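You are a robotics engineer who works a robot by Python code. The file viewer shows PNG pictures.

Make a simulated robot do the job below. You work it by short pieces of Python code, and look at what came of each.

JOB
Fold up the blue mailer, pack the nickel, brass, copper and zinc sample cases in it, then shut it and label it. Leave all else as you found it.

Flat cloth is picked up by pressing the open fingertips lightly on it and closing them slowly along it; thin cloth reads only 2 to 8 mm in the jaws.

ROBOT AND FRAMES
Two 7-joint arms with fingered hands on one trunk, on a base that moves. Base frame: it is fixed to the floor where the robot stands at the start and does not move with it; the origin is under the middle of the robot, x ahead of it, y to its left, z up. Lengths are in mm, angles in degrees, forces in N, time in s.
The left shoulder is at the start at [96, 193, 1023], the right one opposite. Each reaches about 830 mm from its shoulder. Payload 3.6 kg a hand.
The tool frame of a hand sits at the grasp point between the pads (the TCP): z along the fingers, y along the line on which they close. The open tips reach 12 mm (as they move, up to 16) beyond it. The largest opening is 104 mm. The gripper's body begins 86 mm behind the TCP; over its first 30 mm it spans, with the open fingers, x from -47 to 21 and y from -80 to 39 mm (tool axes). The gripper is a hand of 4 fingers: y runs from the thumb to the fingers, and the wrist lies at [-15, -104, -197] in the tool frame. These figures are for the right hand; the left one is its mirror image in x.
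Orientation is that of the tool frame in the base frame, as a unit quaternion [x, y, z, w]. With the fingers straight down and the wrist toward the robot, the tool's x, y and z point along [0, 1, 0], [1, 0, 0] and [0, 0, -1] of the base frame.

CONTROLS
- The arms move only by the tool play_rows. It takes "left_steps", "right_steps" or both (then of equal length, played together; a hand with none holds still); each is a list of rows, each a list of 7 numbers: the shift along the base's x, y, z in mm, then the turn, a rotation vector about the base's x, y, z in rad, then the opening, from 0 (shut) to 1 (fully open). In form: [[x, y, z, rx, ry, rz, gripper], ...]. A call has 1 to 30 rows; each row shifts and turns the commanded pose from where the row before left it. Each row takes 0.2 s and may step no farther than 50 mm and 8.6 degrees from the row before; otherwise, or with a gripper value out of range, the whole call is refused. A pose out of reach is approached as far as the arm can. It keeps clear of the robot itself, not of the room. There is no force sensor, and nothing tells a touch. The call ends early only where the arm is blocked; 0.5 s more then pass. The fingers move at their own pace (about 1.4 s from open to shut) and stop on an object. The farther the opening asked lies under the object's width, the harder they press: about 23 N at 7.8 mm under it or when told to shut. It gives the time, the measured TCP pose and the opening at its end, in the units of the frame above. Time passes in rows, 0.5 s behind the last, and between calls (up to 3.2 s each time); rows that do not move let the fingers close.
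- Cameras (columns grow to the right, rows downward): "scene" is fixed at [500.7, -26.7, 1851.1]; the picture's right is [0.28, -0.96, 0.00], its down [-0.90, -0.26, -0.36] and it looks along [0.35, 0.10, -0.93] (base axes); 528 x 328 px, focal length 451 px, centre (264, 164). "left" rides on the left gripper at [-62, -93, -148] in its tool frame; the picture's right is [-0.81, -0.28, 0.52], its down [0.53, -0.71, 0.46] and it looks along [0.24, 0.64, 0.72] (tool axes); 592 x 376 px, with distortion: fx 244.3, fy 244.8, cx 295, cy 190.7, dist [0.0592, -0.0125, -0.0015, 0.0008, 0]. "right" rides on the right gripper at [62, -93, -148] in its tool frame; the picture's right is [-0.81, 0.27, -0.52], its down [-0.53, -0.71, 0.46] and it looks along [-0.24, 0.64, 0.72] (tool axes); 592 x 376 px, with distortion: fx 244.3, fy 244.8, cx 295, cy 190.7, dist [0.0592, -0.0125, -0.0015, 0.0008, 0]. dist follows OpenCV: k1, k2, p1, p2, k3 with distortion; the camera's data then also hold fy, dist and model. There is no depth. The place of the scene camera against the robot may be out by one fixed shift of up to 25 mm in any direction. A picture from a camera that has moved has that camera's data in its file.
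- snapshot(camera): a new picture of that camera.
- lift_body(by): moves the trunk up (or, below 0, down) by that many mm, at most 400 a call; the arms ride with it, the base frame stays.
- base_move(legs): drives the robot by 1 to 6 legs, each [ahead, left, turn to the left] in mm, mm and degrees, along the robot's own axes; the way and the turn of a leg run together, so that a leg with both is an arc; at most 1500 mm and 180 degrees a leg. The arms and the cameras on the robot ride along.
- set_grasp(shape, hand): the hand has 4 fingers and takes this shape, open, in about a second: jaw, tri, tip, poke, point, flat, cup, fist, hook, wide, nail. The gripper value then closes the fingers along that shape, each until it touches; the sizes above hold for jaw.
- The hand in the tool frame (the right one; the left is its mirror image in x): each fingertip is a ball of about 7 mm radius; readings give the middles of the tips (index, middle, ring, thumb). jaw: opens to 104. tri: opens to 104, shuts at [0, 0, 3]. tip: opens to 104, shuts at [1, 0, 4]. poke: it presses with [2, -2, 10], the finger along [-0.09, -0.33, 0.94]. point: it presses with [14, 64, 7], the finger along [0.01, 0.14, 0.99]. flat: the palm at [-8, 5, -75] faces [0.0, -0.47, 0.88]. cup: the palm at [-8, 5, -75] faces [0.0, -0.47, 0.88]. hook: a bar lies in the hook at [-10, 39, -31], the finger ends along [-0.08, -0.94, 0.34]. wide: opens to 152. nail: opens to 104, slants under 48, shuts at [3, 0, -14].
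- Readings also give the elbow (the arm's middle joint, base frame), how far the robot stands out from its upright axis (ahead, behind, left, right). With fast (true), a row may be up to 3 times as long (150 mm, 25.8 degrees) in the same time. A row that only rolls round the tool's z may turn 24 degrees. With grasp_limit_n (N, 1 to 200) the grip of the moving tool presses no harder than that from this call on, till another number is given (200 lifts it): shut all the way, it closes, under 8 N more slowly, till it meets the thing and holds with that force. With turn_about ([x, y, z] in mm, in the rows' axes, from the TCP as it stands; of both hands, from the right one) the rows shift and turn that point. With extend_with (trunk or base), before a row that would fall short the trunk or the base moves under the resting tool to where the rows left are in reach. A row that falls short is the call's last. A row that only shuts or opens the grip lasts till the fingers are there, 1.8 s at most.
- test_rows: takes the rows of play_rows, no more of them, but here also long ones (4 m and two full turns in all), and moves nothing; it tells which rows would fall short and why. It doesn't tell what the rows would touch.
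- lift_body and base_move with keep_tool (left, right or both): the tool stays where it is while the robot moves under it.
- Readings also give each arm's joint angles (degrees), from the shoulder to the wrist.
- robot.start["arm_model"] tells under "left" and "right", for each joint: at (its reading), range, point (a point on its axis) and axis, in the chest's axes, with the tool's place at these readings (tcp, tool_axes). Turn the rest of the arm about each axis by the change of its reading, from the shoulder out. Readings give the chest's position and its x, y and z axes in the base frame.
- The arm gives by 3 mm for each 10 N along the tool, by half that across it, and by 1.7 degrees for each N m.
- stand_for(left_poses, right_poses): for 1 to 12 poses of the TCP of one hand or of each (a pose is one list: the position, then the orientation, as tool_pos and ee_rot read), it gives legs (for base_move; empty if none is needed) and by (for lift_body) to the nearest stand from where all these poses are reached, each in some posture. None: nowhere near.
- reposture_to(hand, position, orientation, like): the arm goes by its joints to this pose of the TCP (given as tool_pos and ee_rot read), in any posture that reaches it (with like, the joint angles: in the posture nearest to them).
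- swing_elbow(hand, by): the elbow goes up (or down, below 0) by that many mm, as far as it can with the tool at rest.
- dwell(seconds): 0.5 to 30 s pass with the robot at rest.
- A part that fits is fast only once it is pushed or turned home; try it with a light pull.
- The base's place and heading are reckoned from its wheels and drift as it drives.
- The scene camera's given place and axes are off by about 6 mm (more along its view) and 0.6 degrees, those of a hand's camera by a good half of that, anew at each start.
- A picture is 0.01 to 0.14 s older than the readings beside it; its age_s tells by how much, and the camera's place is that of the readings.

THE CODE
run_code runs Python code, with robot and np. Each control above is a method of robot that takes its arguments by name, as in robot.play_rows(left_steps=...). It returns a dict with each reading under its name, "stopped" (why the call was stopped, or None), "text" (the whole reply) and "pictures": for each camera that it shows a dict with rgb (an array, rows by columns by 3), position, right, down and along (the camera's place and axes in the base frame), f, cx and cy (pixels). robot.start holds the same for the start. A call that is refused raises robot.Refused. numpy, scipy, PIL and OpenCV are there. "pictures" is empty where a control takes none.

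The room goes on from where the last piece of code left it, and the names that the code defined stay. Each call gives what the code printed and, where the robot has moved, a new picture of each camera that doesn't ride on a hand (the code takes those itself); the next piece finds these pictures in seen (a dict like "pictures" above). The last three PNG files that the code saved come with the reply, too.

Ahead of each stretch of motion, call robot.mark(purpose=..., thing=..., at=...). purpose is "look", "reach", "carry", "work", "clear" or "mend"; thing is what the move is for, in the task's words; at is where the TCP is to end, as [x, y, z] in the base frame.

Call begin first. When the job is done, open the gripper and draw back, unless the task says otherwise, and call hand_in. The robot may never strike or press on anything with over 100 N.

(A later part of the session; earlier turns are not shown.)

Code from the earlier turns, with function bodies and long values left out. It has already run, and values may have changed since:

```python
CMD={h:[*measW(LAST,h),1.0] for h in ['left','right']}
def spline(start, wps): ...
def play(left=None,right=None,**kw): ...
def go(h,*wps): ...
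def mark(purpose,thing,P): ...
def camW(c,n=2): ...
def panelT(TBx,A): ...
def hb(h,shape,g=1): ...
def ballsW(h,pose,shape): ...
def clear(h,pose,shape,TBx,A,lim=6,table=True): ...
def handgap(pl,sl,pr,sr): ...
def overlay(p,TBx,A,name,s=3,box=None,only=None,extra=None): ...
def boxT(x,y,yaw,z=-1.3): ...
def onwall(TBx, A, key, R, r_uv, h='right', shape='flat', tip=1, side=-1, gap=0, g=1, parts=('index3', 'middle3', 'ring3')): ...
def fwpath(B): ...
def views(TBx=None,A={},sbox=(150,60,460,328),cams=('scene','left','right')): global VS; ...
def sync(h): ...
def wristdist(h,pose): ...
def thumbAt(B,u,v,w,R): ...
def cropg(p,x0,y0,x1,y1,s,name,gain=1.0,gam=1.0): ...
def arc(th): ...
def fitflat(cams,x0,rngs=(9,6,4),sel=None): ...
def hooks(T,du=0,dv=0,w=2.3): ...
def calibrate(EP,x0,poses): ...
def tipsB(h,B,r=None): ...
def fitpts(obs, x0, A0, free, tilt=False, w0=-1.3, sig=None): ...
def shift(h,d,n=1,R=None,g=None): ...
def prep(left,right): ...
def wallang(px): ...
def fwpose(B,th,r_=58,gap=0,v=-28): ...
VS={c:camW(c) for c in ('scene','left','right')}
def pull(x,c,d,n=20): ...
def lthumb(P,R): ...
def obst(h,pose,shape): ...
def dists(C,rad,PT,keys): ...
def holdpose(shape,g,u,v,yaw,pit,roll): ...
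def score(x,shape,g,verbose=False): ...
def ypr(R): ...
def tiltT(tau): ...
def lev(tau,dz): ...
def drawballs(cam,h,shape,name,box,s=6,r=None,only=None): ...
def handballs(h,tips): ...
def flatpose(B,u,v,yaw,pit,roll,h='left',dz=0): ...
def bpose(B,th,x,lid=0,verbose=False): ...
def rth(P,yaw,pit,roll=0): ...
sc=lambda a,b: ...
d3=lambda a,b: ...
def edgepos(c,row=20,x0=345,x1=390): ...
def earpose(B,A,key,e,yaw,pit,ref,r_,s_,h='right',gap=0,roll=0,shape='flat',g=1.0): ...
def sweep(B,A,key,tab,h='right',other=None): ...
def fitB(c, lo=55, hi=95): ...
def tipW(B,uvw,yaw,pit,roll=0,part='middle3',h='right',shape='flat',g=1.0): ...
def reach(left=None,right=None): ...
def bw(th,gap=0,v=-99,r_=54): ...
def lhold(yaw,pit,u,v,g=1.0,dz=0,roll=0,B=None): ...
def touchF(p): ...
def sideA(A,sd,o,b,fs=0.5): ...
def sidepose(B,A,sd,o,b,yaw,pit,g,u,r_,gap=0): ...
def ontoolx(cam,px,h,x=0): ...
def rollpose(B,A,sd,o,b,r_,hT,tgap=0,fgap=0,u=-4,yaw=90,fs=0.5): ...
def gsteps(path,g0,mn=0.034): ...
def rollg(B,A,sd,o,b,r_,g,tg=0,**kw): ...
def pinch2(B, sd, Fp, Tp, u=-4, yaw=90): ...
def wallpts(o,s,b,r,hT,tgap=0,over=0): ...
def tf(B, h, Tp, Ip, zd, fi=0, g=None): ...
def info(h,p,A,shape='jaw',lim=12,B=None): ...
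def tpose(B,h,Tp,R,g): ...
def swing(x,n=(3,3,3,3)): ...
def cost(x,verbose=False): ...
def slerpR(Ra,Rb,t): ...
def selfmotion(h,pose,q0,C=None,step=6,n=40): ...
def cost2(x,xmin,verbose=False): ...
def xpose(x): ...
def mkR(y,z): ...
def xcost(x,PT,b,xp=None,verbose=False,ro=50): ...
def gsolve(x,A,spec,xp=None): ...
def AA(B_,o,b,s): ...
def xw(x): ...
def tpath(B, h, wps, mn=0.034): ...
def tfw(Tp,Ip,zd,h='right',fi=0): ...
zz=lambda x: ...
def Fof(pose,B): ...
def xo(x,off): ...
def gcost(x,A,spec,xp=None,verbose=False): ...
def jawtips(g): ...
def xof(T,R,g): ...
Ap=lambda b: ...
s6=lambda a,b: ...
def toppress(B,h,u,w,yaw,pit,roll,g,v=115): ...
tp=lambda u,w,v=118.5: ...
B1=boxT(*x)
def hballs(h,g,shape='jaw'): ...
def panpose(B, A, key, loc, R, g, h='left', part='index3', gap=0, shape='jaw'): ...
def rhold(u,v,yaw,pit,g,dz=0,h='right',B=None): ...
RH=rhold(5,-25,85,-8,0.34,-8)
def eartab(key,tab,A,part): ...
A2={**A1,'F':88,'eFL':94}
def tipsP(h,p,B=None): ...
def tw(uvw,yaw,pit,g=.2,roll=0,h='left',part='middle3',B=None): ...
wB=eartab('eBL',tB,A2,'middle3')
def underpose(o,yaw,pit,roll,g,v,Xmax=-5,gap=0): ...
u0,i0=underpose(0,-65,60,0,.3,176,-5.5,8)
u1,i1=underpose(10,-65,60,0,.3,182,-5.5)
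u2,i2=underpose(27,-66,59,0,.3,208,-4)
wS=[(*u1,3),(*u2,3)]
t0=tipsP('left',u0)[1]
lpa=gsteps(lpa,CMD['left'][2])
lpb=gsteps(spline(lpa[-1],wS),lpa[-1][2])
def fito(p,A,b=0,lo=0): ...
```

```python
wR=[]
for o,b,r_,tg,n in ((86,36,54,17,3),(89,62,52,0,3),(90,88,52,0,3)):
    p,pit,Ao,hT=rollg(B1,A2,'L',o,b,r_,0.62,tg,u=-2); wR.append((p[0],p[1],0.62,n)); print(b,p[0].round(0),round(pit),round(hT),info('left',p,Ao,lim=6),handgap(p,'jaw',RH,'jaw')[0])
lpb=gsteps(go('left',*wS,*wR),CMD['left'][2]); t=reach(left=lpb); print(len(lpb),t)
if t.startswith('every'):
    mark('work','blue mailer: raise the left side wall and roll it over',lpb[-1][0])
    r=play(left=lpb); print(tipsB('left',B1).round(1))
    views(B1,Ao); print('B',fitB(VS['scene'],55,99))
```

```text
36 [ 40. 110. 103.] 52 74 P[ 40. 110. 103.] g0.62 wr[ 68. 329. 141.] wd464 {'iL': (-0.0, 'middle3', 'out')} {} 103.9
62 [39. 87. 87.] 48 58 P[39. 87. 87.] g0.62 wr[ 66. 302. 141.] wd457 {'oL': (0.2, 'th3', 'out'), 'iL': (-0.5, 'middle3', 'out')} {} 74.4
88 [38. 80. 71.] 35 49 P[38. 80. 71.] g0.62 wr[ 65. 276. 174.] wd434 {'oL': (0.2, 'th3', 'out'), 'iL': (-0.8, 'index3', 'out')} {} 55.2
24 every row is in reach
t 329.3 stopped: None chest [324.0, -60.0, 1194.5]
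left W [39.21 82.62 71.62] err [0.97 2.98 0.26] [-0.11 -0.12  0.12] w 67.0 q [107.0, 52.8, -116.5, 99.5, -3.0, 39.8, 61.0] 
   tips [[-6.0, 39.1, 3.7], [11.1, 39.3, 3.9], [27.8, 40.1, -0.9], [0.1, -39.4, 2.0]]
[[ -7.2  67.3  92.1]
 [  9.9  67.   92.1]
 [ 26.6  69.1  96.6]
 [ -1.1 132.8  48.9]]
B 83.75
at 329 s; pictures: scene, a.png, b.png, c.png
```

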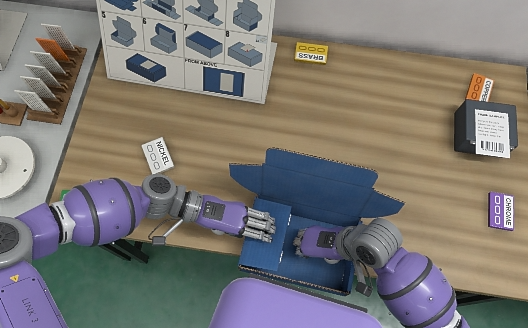

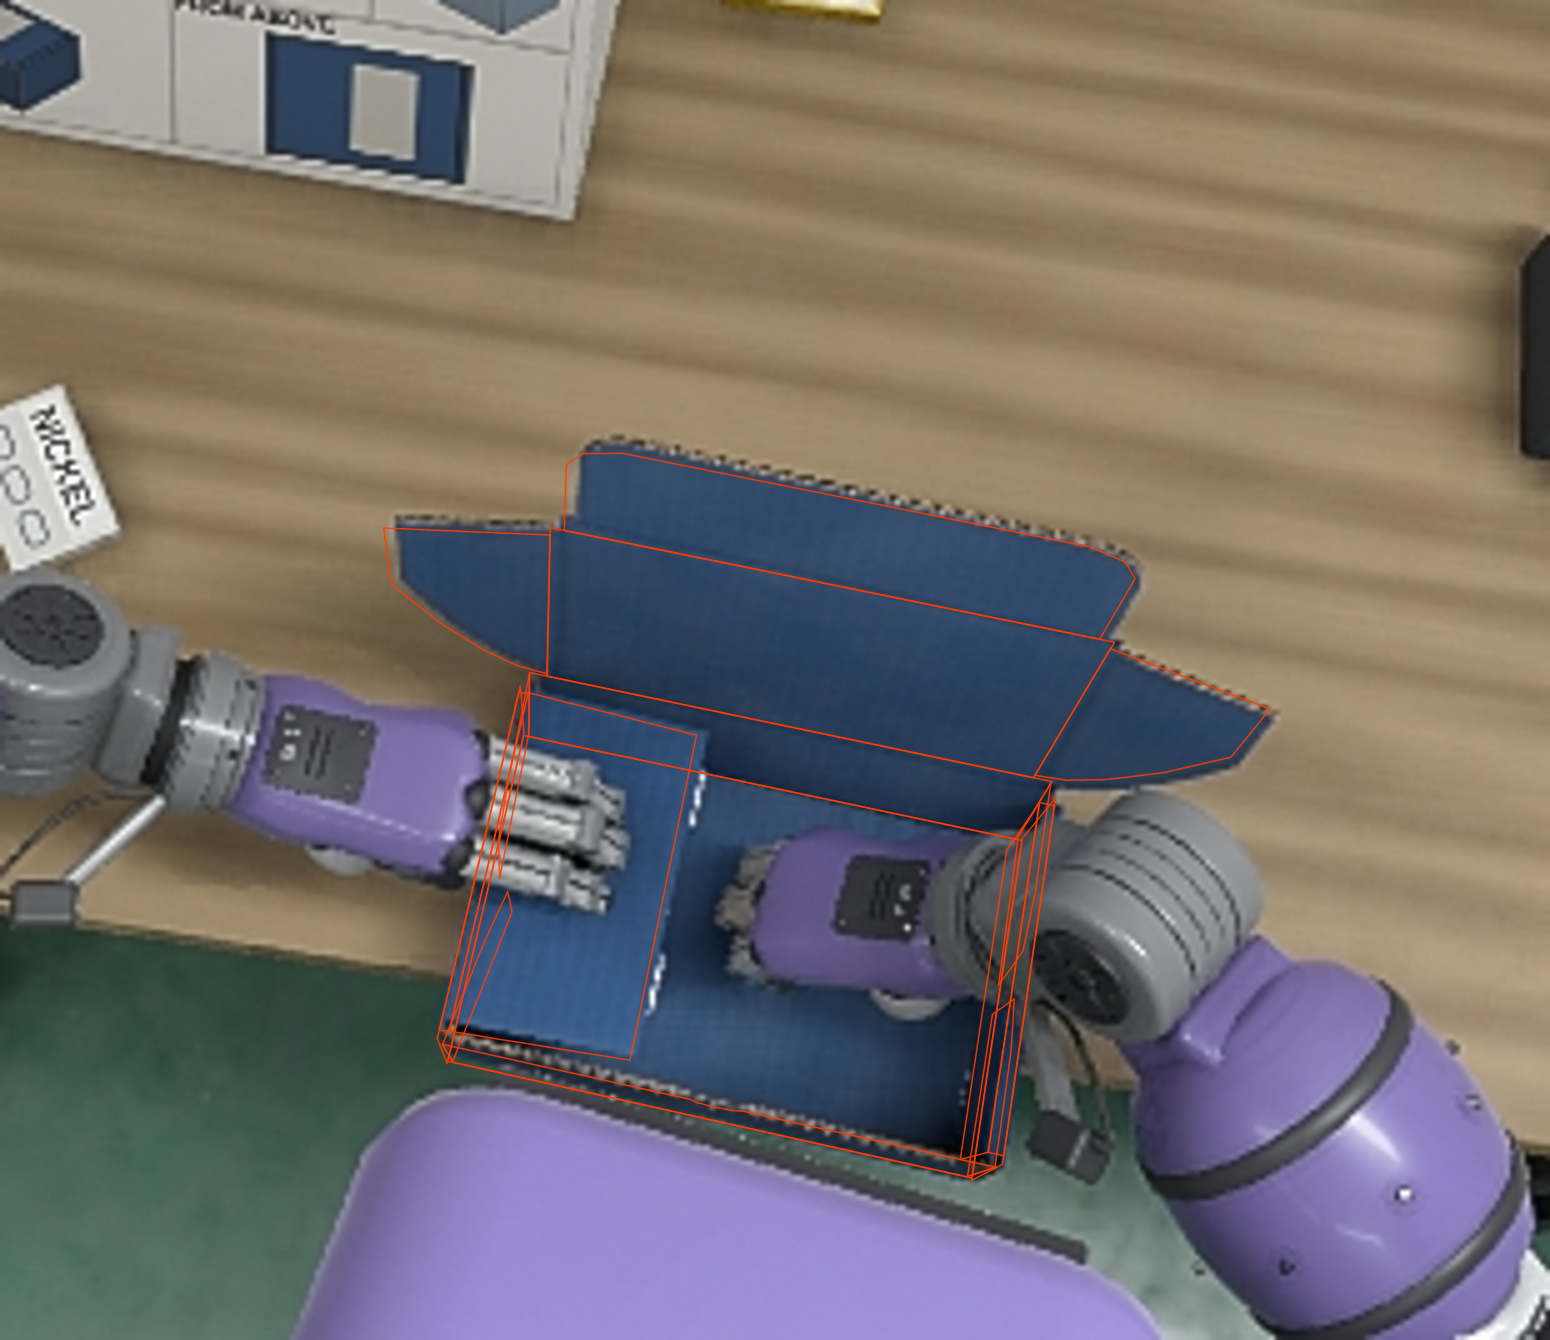

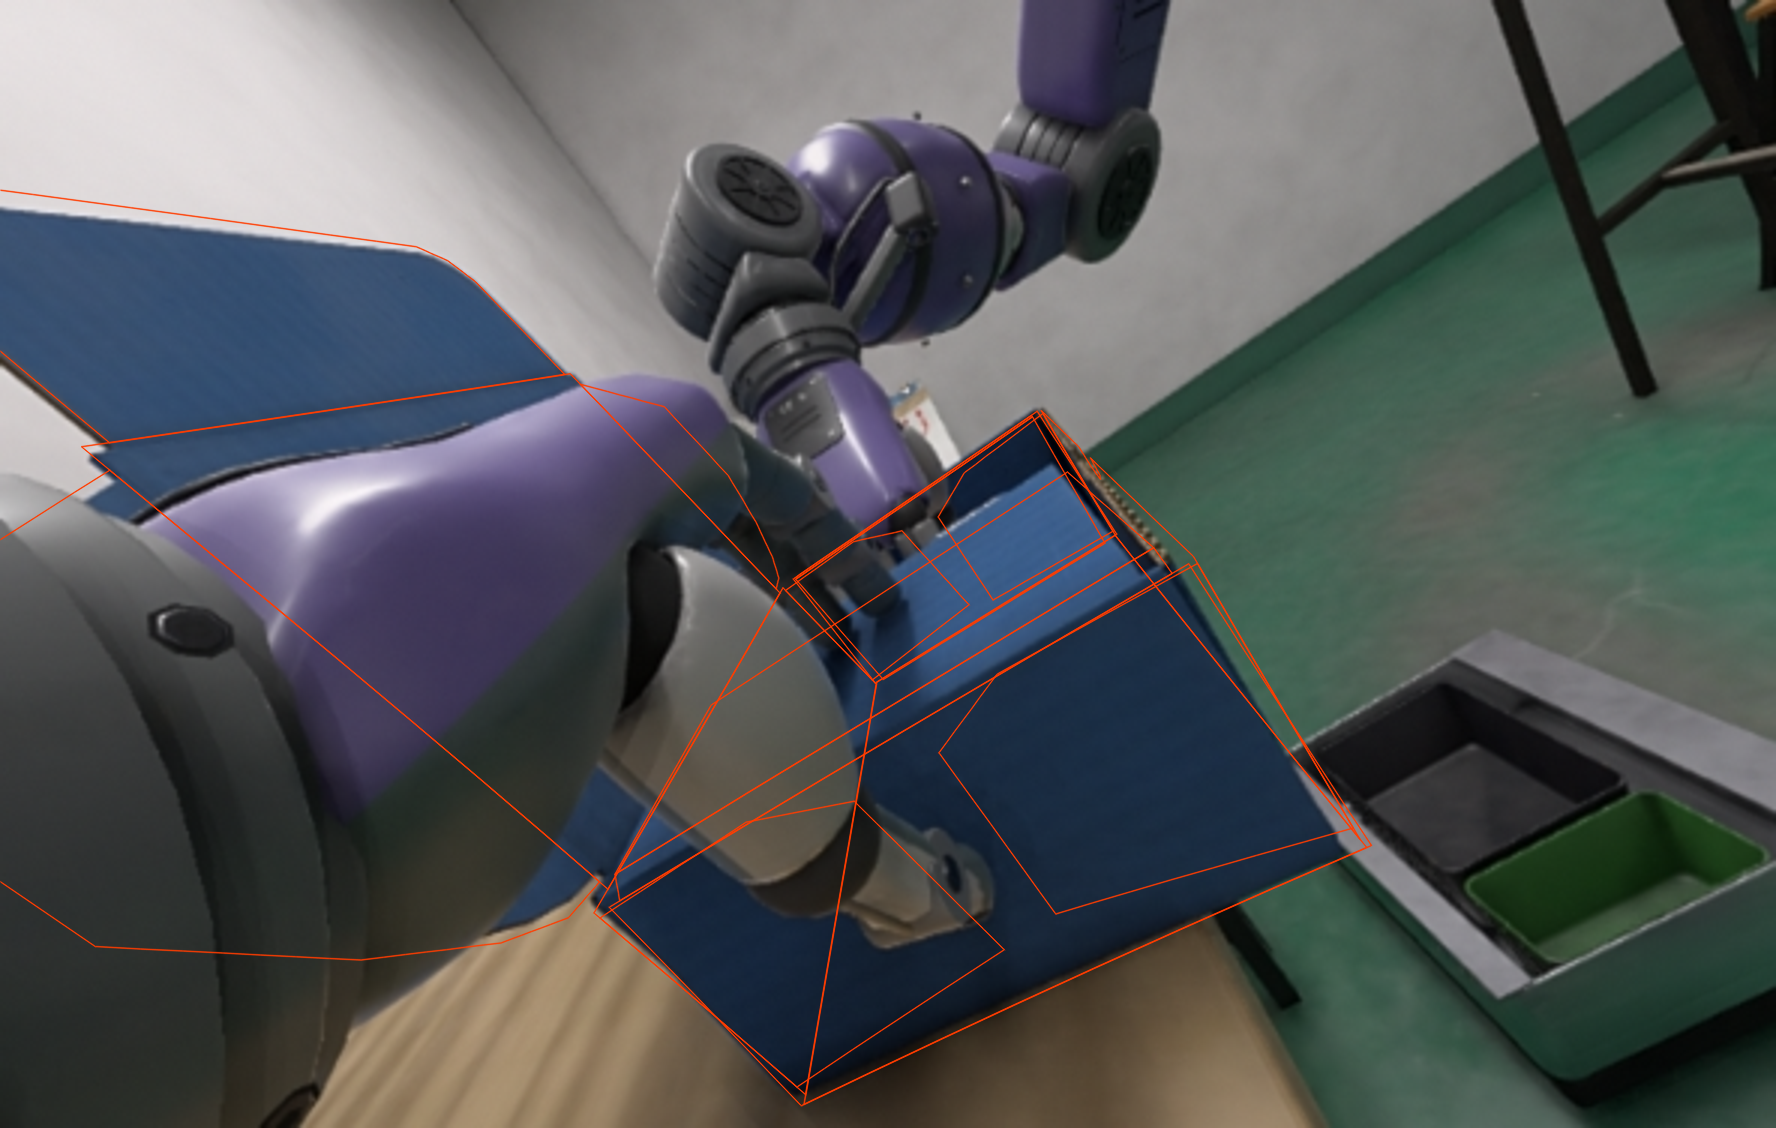

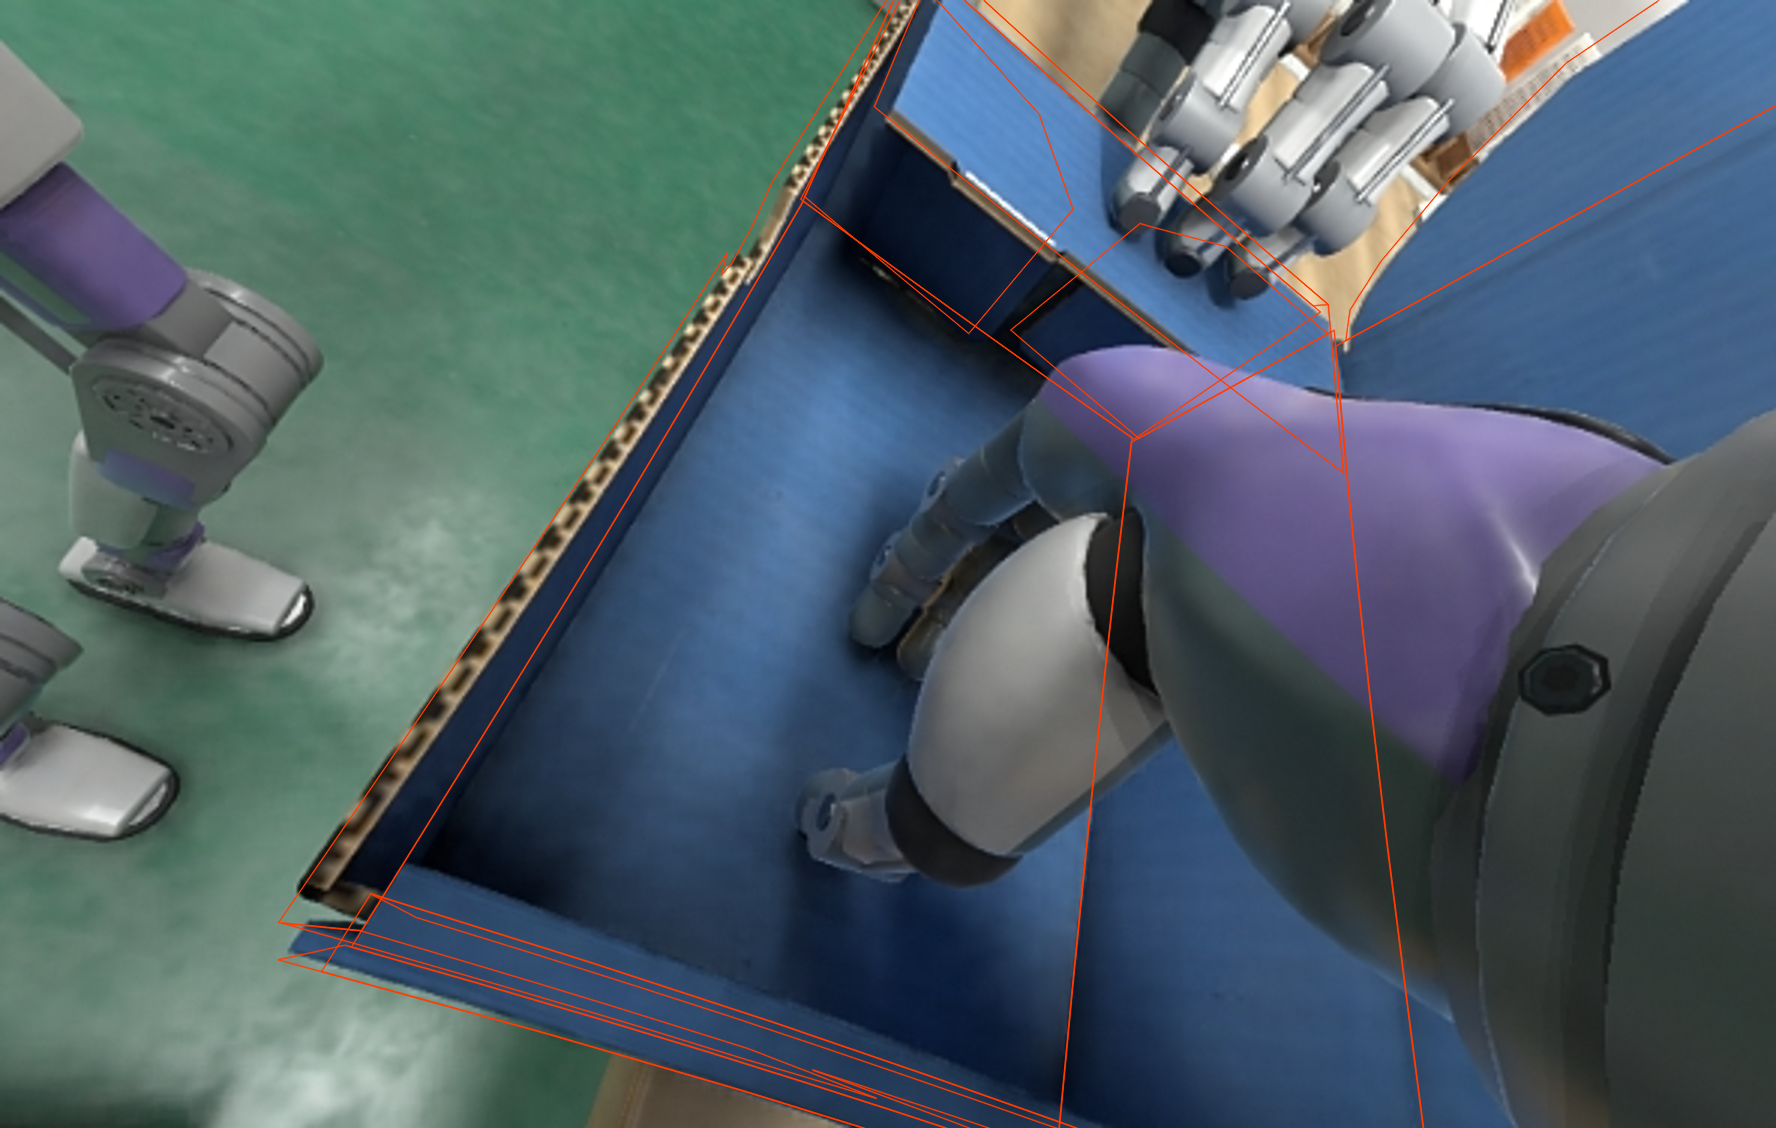

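```python
L_,R_,S_=VS['left'],VS['right'],VS['scene']
obs=[(S_,'dL',(274.5,176,0),sc(396,519)),(S_,'dR',(274.5,-176,0),sc(1277,711)),(S_,'iL',(71,279,-1.5),sc(709,732)),(S_,'iL',(-71,279,-1.5),sc(641,1059)),
(L_,'oL',(-78.5,119,-1.5),d3(1361,846)),(L_,'oL',(78.5,119,-1.5),d3(795,1101)),(L_,'oL',(-78.5,196.5,-1.5),d3(1178,578)),(L_,'iL',(-71,279,-1.5),d3(1052,463)),(L_,'F',(-154.7,-116.5,0),d3(1037,410)),
(R_,'iL',(-71,279,-1.5),d3(889,113)),(R_,'F',(-154.7,-116.5,0),d3(308,892)),(R_,'F',(-154.7,-11,0),d3(737,265))]
A3={**A2,'oL':90,'sL':40,'iL':48}
xb,A3=fitpts(obs,np.array([34.45,-18.8,-3.37]),A3,['B','F','oL','iL'])
Bo=B1; B1=boxT(*xb)
print(tipsB('left',B1).round(1)); print(tipsB('right',B1).round(1))
overlay(L_,B1,A3,'b.png',s=3,box=(200,100,500,376)); overlay(S_,B1,A3,'a.png',s=5,box=(210,140,420,310))
```

```text
pose [35.65, -18.85, -4.55] {'B': 83.6, 'F': 89.8, 'oL': 93.4, 'iL': 43.4} res [-0.8, -0.8, -0.5, 0.4, 0.3, -0.1, -0.7, -0.6, 0.3, 5.5, -1.7, 3.0, -2.9, -2.3, 0.9, 0.7, 0.7, 0.7, -1.1, -2.3, -0.5, 4.9, 3.9, -2.0]
[[ -9.8  67.1  92.1]
 [  7.3  67.2  92.1]
 [ 24.   69.6  96.6]
 [ -5.1 132.7  48.9]]
[[-10.4 -21.2   8.7]
 [  6.  -22.7   9.8]
 [ 22.7 -22.7  13.6]
 [ -8.3 -70.9  15.7]]
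at 329 s; pictures: b.png, a.png
```

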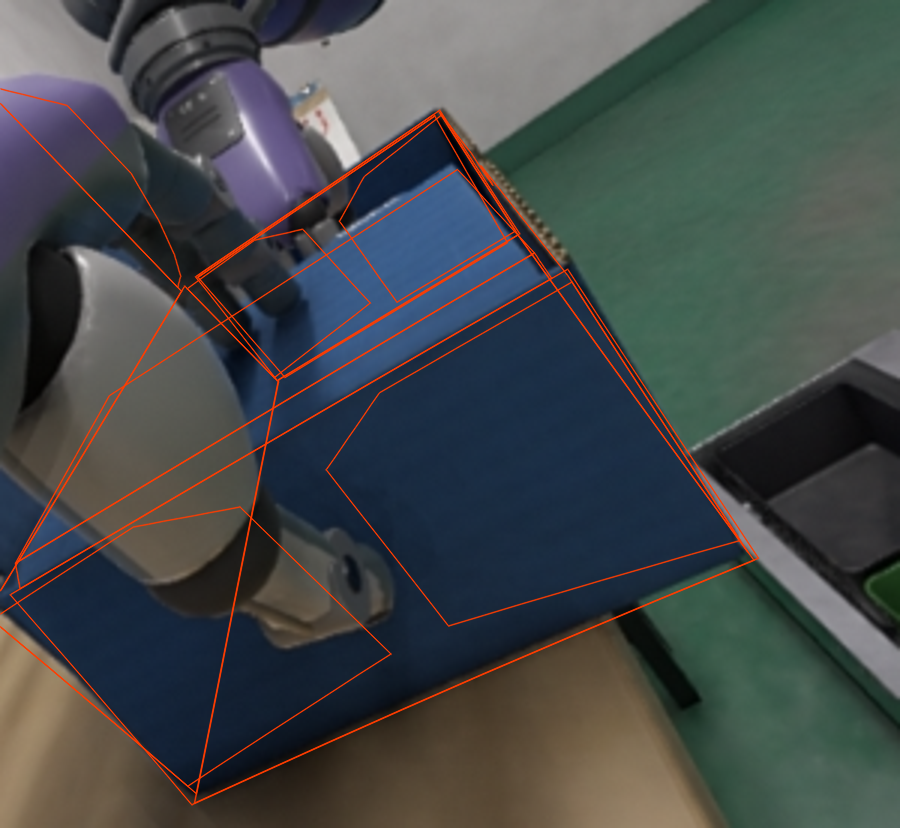

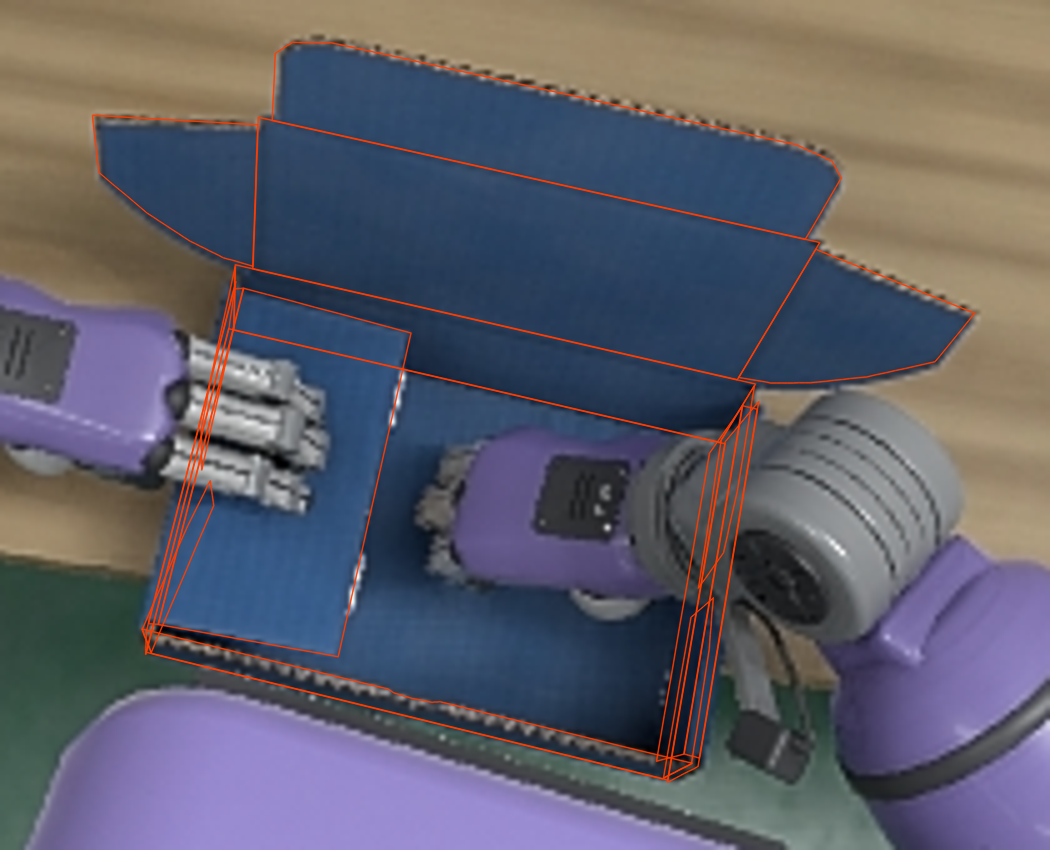

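```python
cL=camW('left',4); cS=camW('scene',4); cR=camW('right',3)
cropg(cL,330,130,470,300,7,'a.png',gain=1.9,gam=0.75); cropg(cS,228,185,300,285,12,'b.png',gain=1.6,gam=0.8); cropg(cR,260,0,460,150,6,'c.png',gain=1.7,gam=0.7)
```

```text
at 329 s; pictures: a.png, b.png, c.png
```

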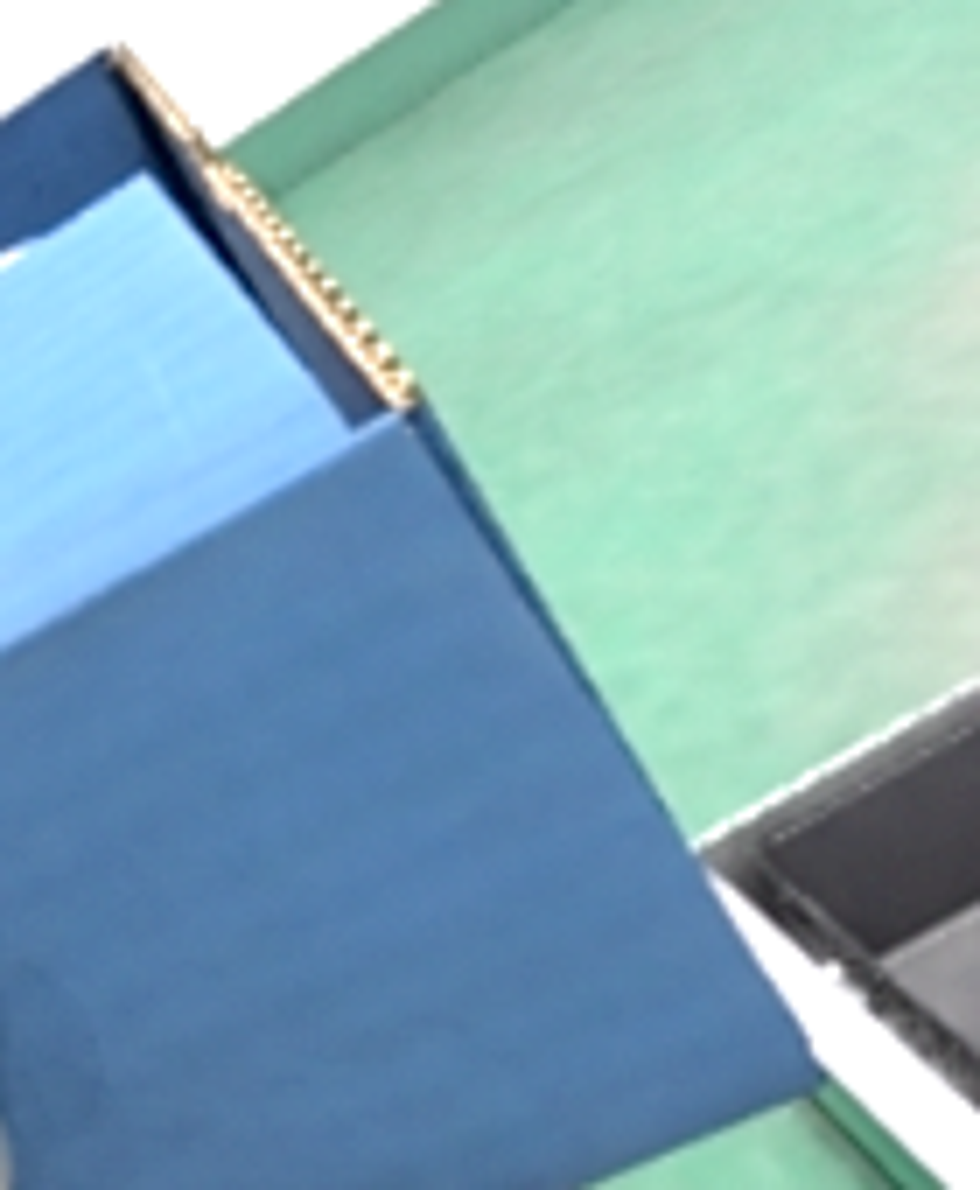

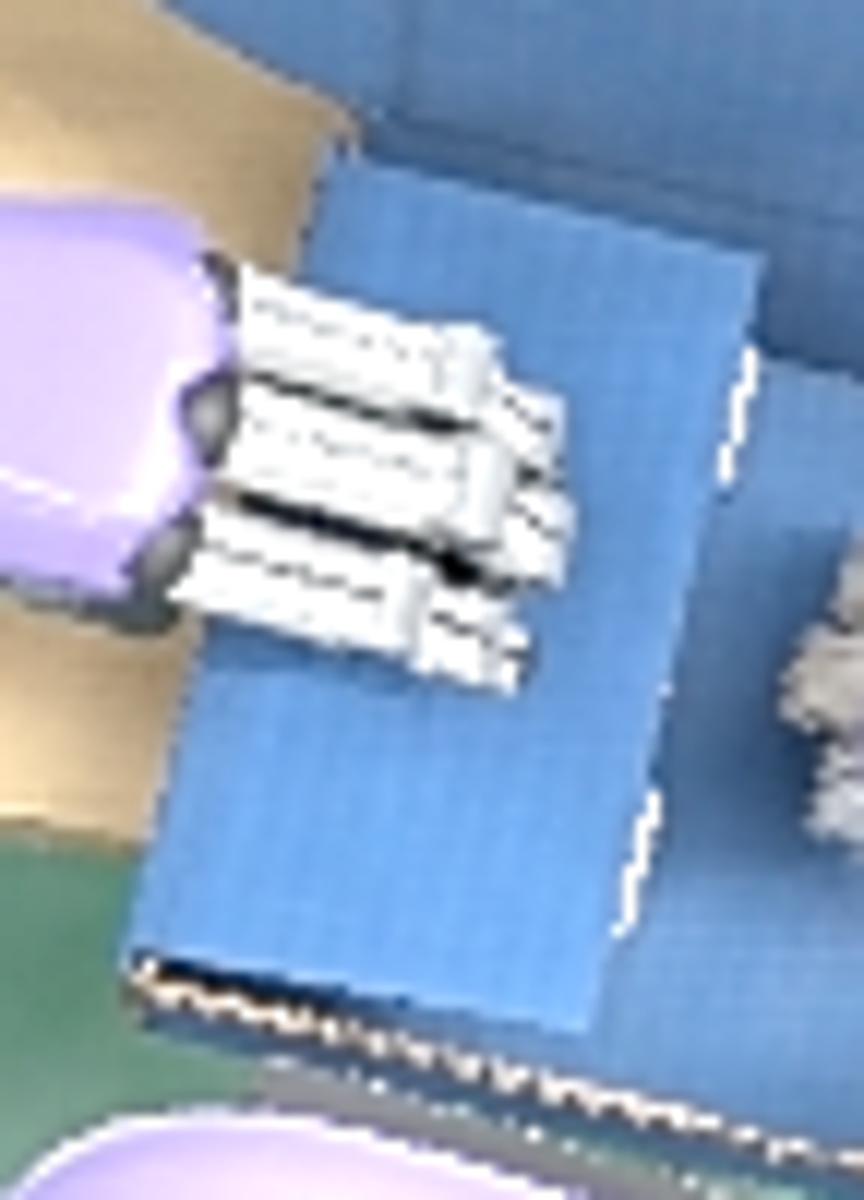

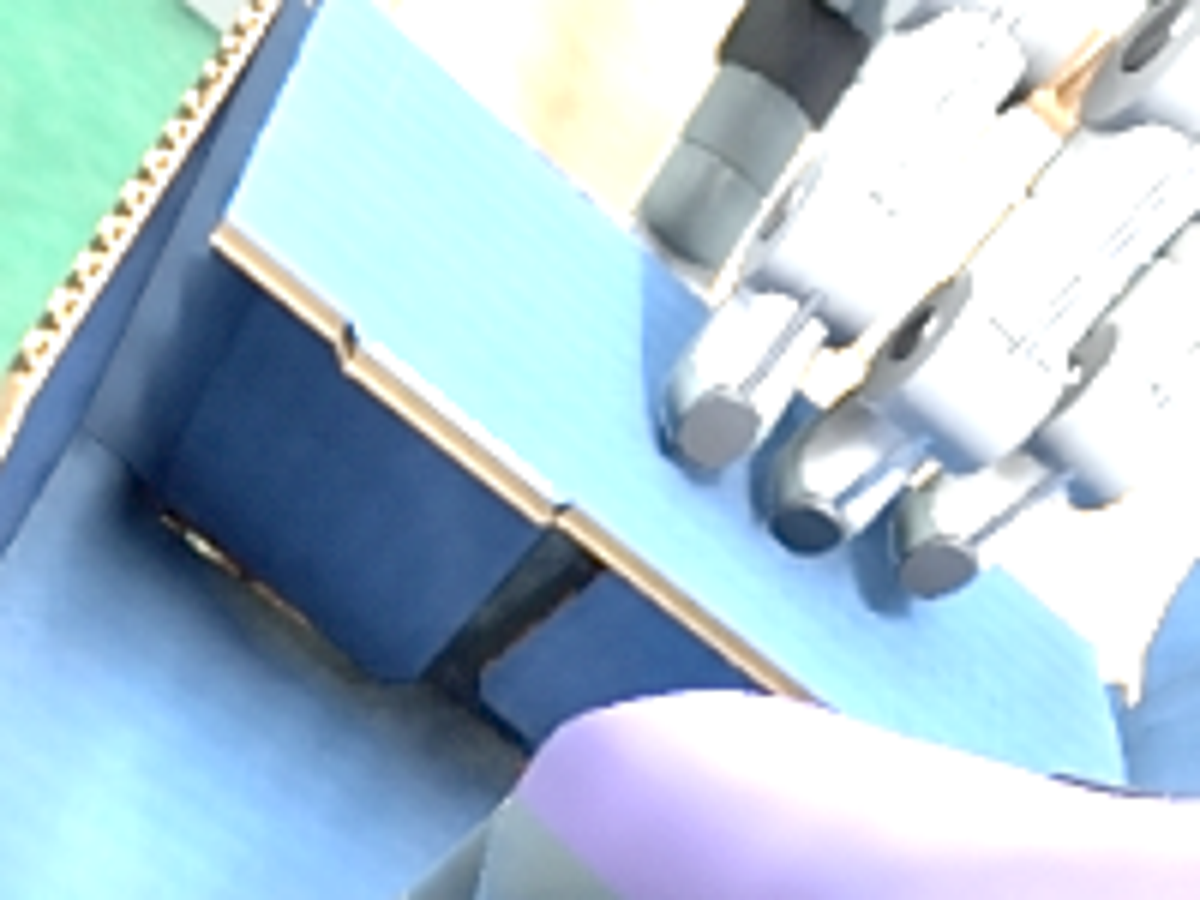

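```python
B1=boxT(35.8,-19.3,-4.45); A3.update(oL=90,F=89.5,B=84)
offL=np.array([-0.8,-2.6,0])
def rw(b,r_,hT,u,tg=-1,ov=0,s=88,n=3):
    Fp,Tp,*_=wallpts(90,s,b,r_,hT,tg,ov); p,pit=pinch2(B1,'L',Fp,Tp,u=u)
    Ao={**A3,'sL':s,'iL':b-s}; print(b,round(pit),info('left',p,Ao,lim=8),handgap(p,'jaw',RH,'jaw')[0],tipsP('left',p)[[1,3]].round(0).tolist())
    return (p[0]+offL,p[1],p[2],n)
w1=[rw(108,47,50,4,ov=1),rw(135,47,46,13,ov=1)]
w2=[rw(157,48,40,23,ov=1),rw(172,50,32,30,ov=1,tg=-2)]
pa=gsteps(go('left',*w1),CMD['left'][2]); print([round(p[2],2) for p in pa]); print(reach(left=gsteps(go('left',*w1,*w2),CMD['left'][2])))
```

```text
108 19 P[47. 79. 62.] g0.49 wr[ 75. 240. 213.] wd423 {'eBL': (5.5, 'th3', 'out'), 'oL': (-1.0, 'th3', 'out'), 'iL': (-2.1, 'index3', 'out')} {} 47.8 [[15.0, 67.0, 70.0], [4.0, 127.0, 50.0]]
135 5 P[57. 81. 50.] g0.38 wr[ 81. 202. 236.] wd419 {'eBL': (3.9, 'th3', 'out'), 'oL': (-1.0, 'th3', 'out'), 'iL': (-2.3, 'index3', 'out')} {} 45.0 [[24.0, 75.0, 50.0], [13.0, 127.0, 46.0]]
157 -3 P[67. 86. 40.] g0.25 wr[ 89. 177. 243.] wd426 {'eBL': (3.5, 'th3', 'out'), 'oL': (-1.0, 'th3', 'out'), 'iL': (-2.1, 'index3', 'out')} {} 45.2 [[34.0, 88.0, 37.0], [23.0, 127.0, 40.0]]
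172 -3 P[74. 90. 33.] g0.13 wr[ 97. 181. 235.] wd435 {'eBL': (2.3, 'th3', 'out'), 'oL': (-2.0, 'th3', 'out'), 'iL': (-1.7, 'index3', 'out')} {} 51.2 [[41.0, 99.0, 29.0], [30.0, 126.0, 32.0]]
[0.58, 0.53, 0.49, 0.45, 0.41, 0.38]
every row is in reach
at 329 s; pictures: scene
```

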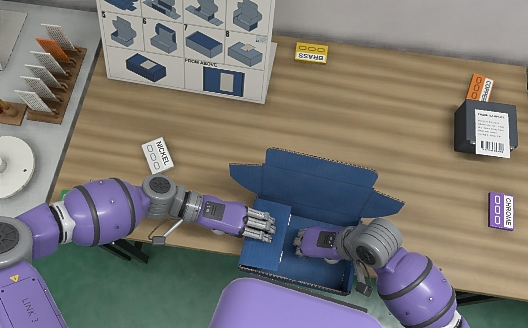

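```python
mark('work','left inner wall of the blue mailer',pa[-1][0])
r=play(left=pa); print(tipsB('left',B1).round(1))
views(B1,{**A3,'sL':88,'iL':47}); print('B',fitB(VS['scene'],55,99))
```

```text
t 330.9 stopped: None chest [324.0, -60.1, 1194.5]
left W [56.51 79.22 50.42] err [0.62 0.33 0.58] [-0.02 -0.07 -0.07] w 40.6 q [132.2, 33.5, -140.9, 103.8, -16.7, 22.9, 88.0] 
   tips [[-6.2, 25.7, 3.9], [11.1, 26.6, 4.1], [26.6, 24.1, 0.0], [-1.2, -26.1, 1.6]]
[[  6.8  73.9  50.2]
 [ 24.1  73.   50.2]
 [ 39.6  75.8  54. ]
 [ 11.8 125.7  47.7]]
B 84.5
at 331 s; pictures: scene, a.png, b.png, c.png
```

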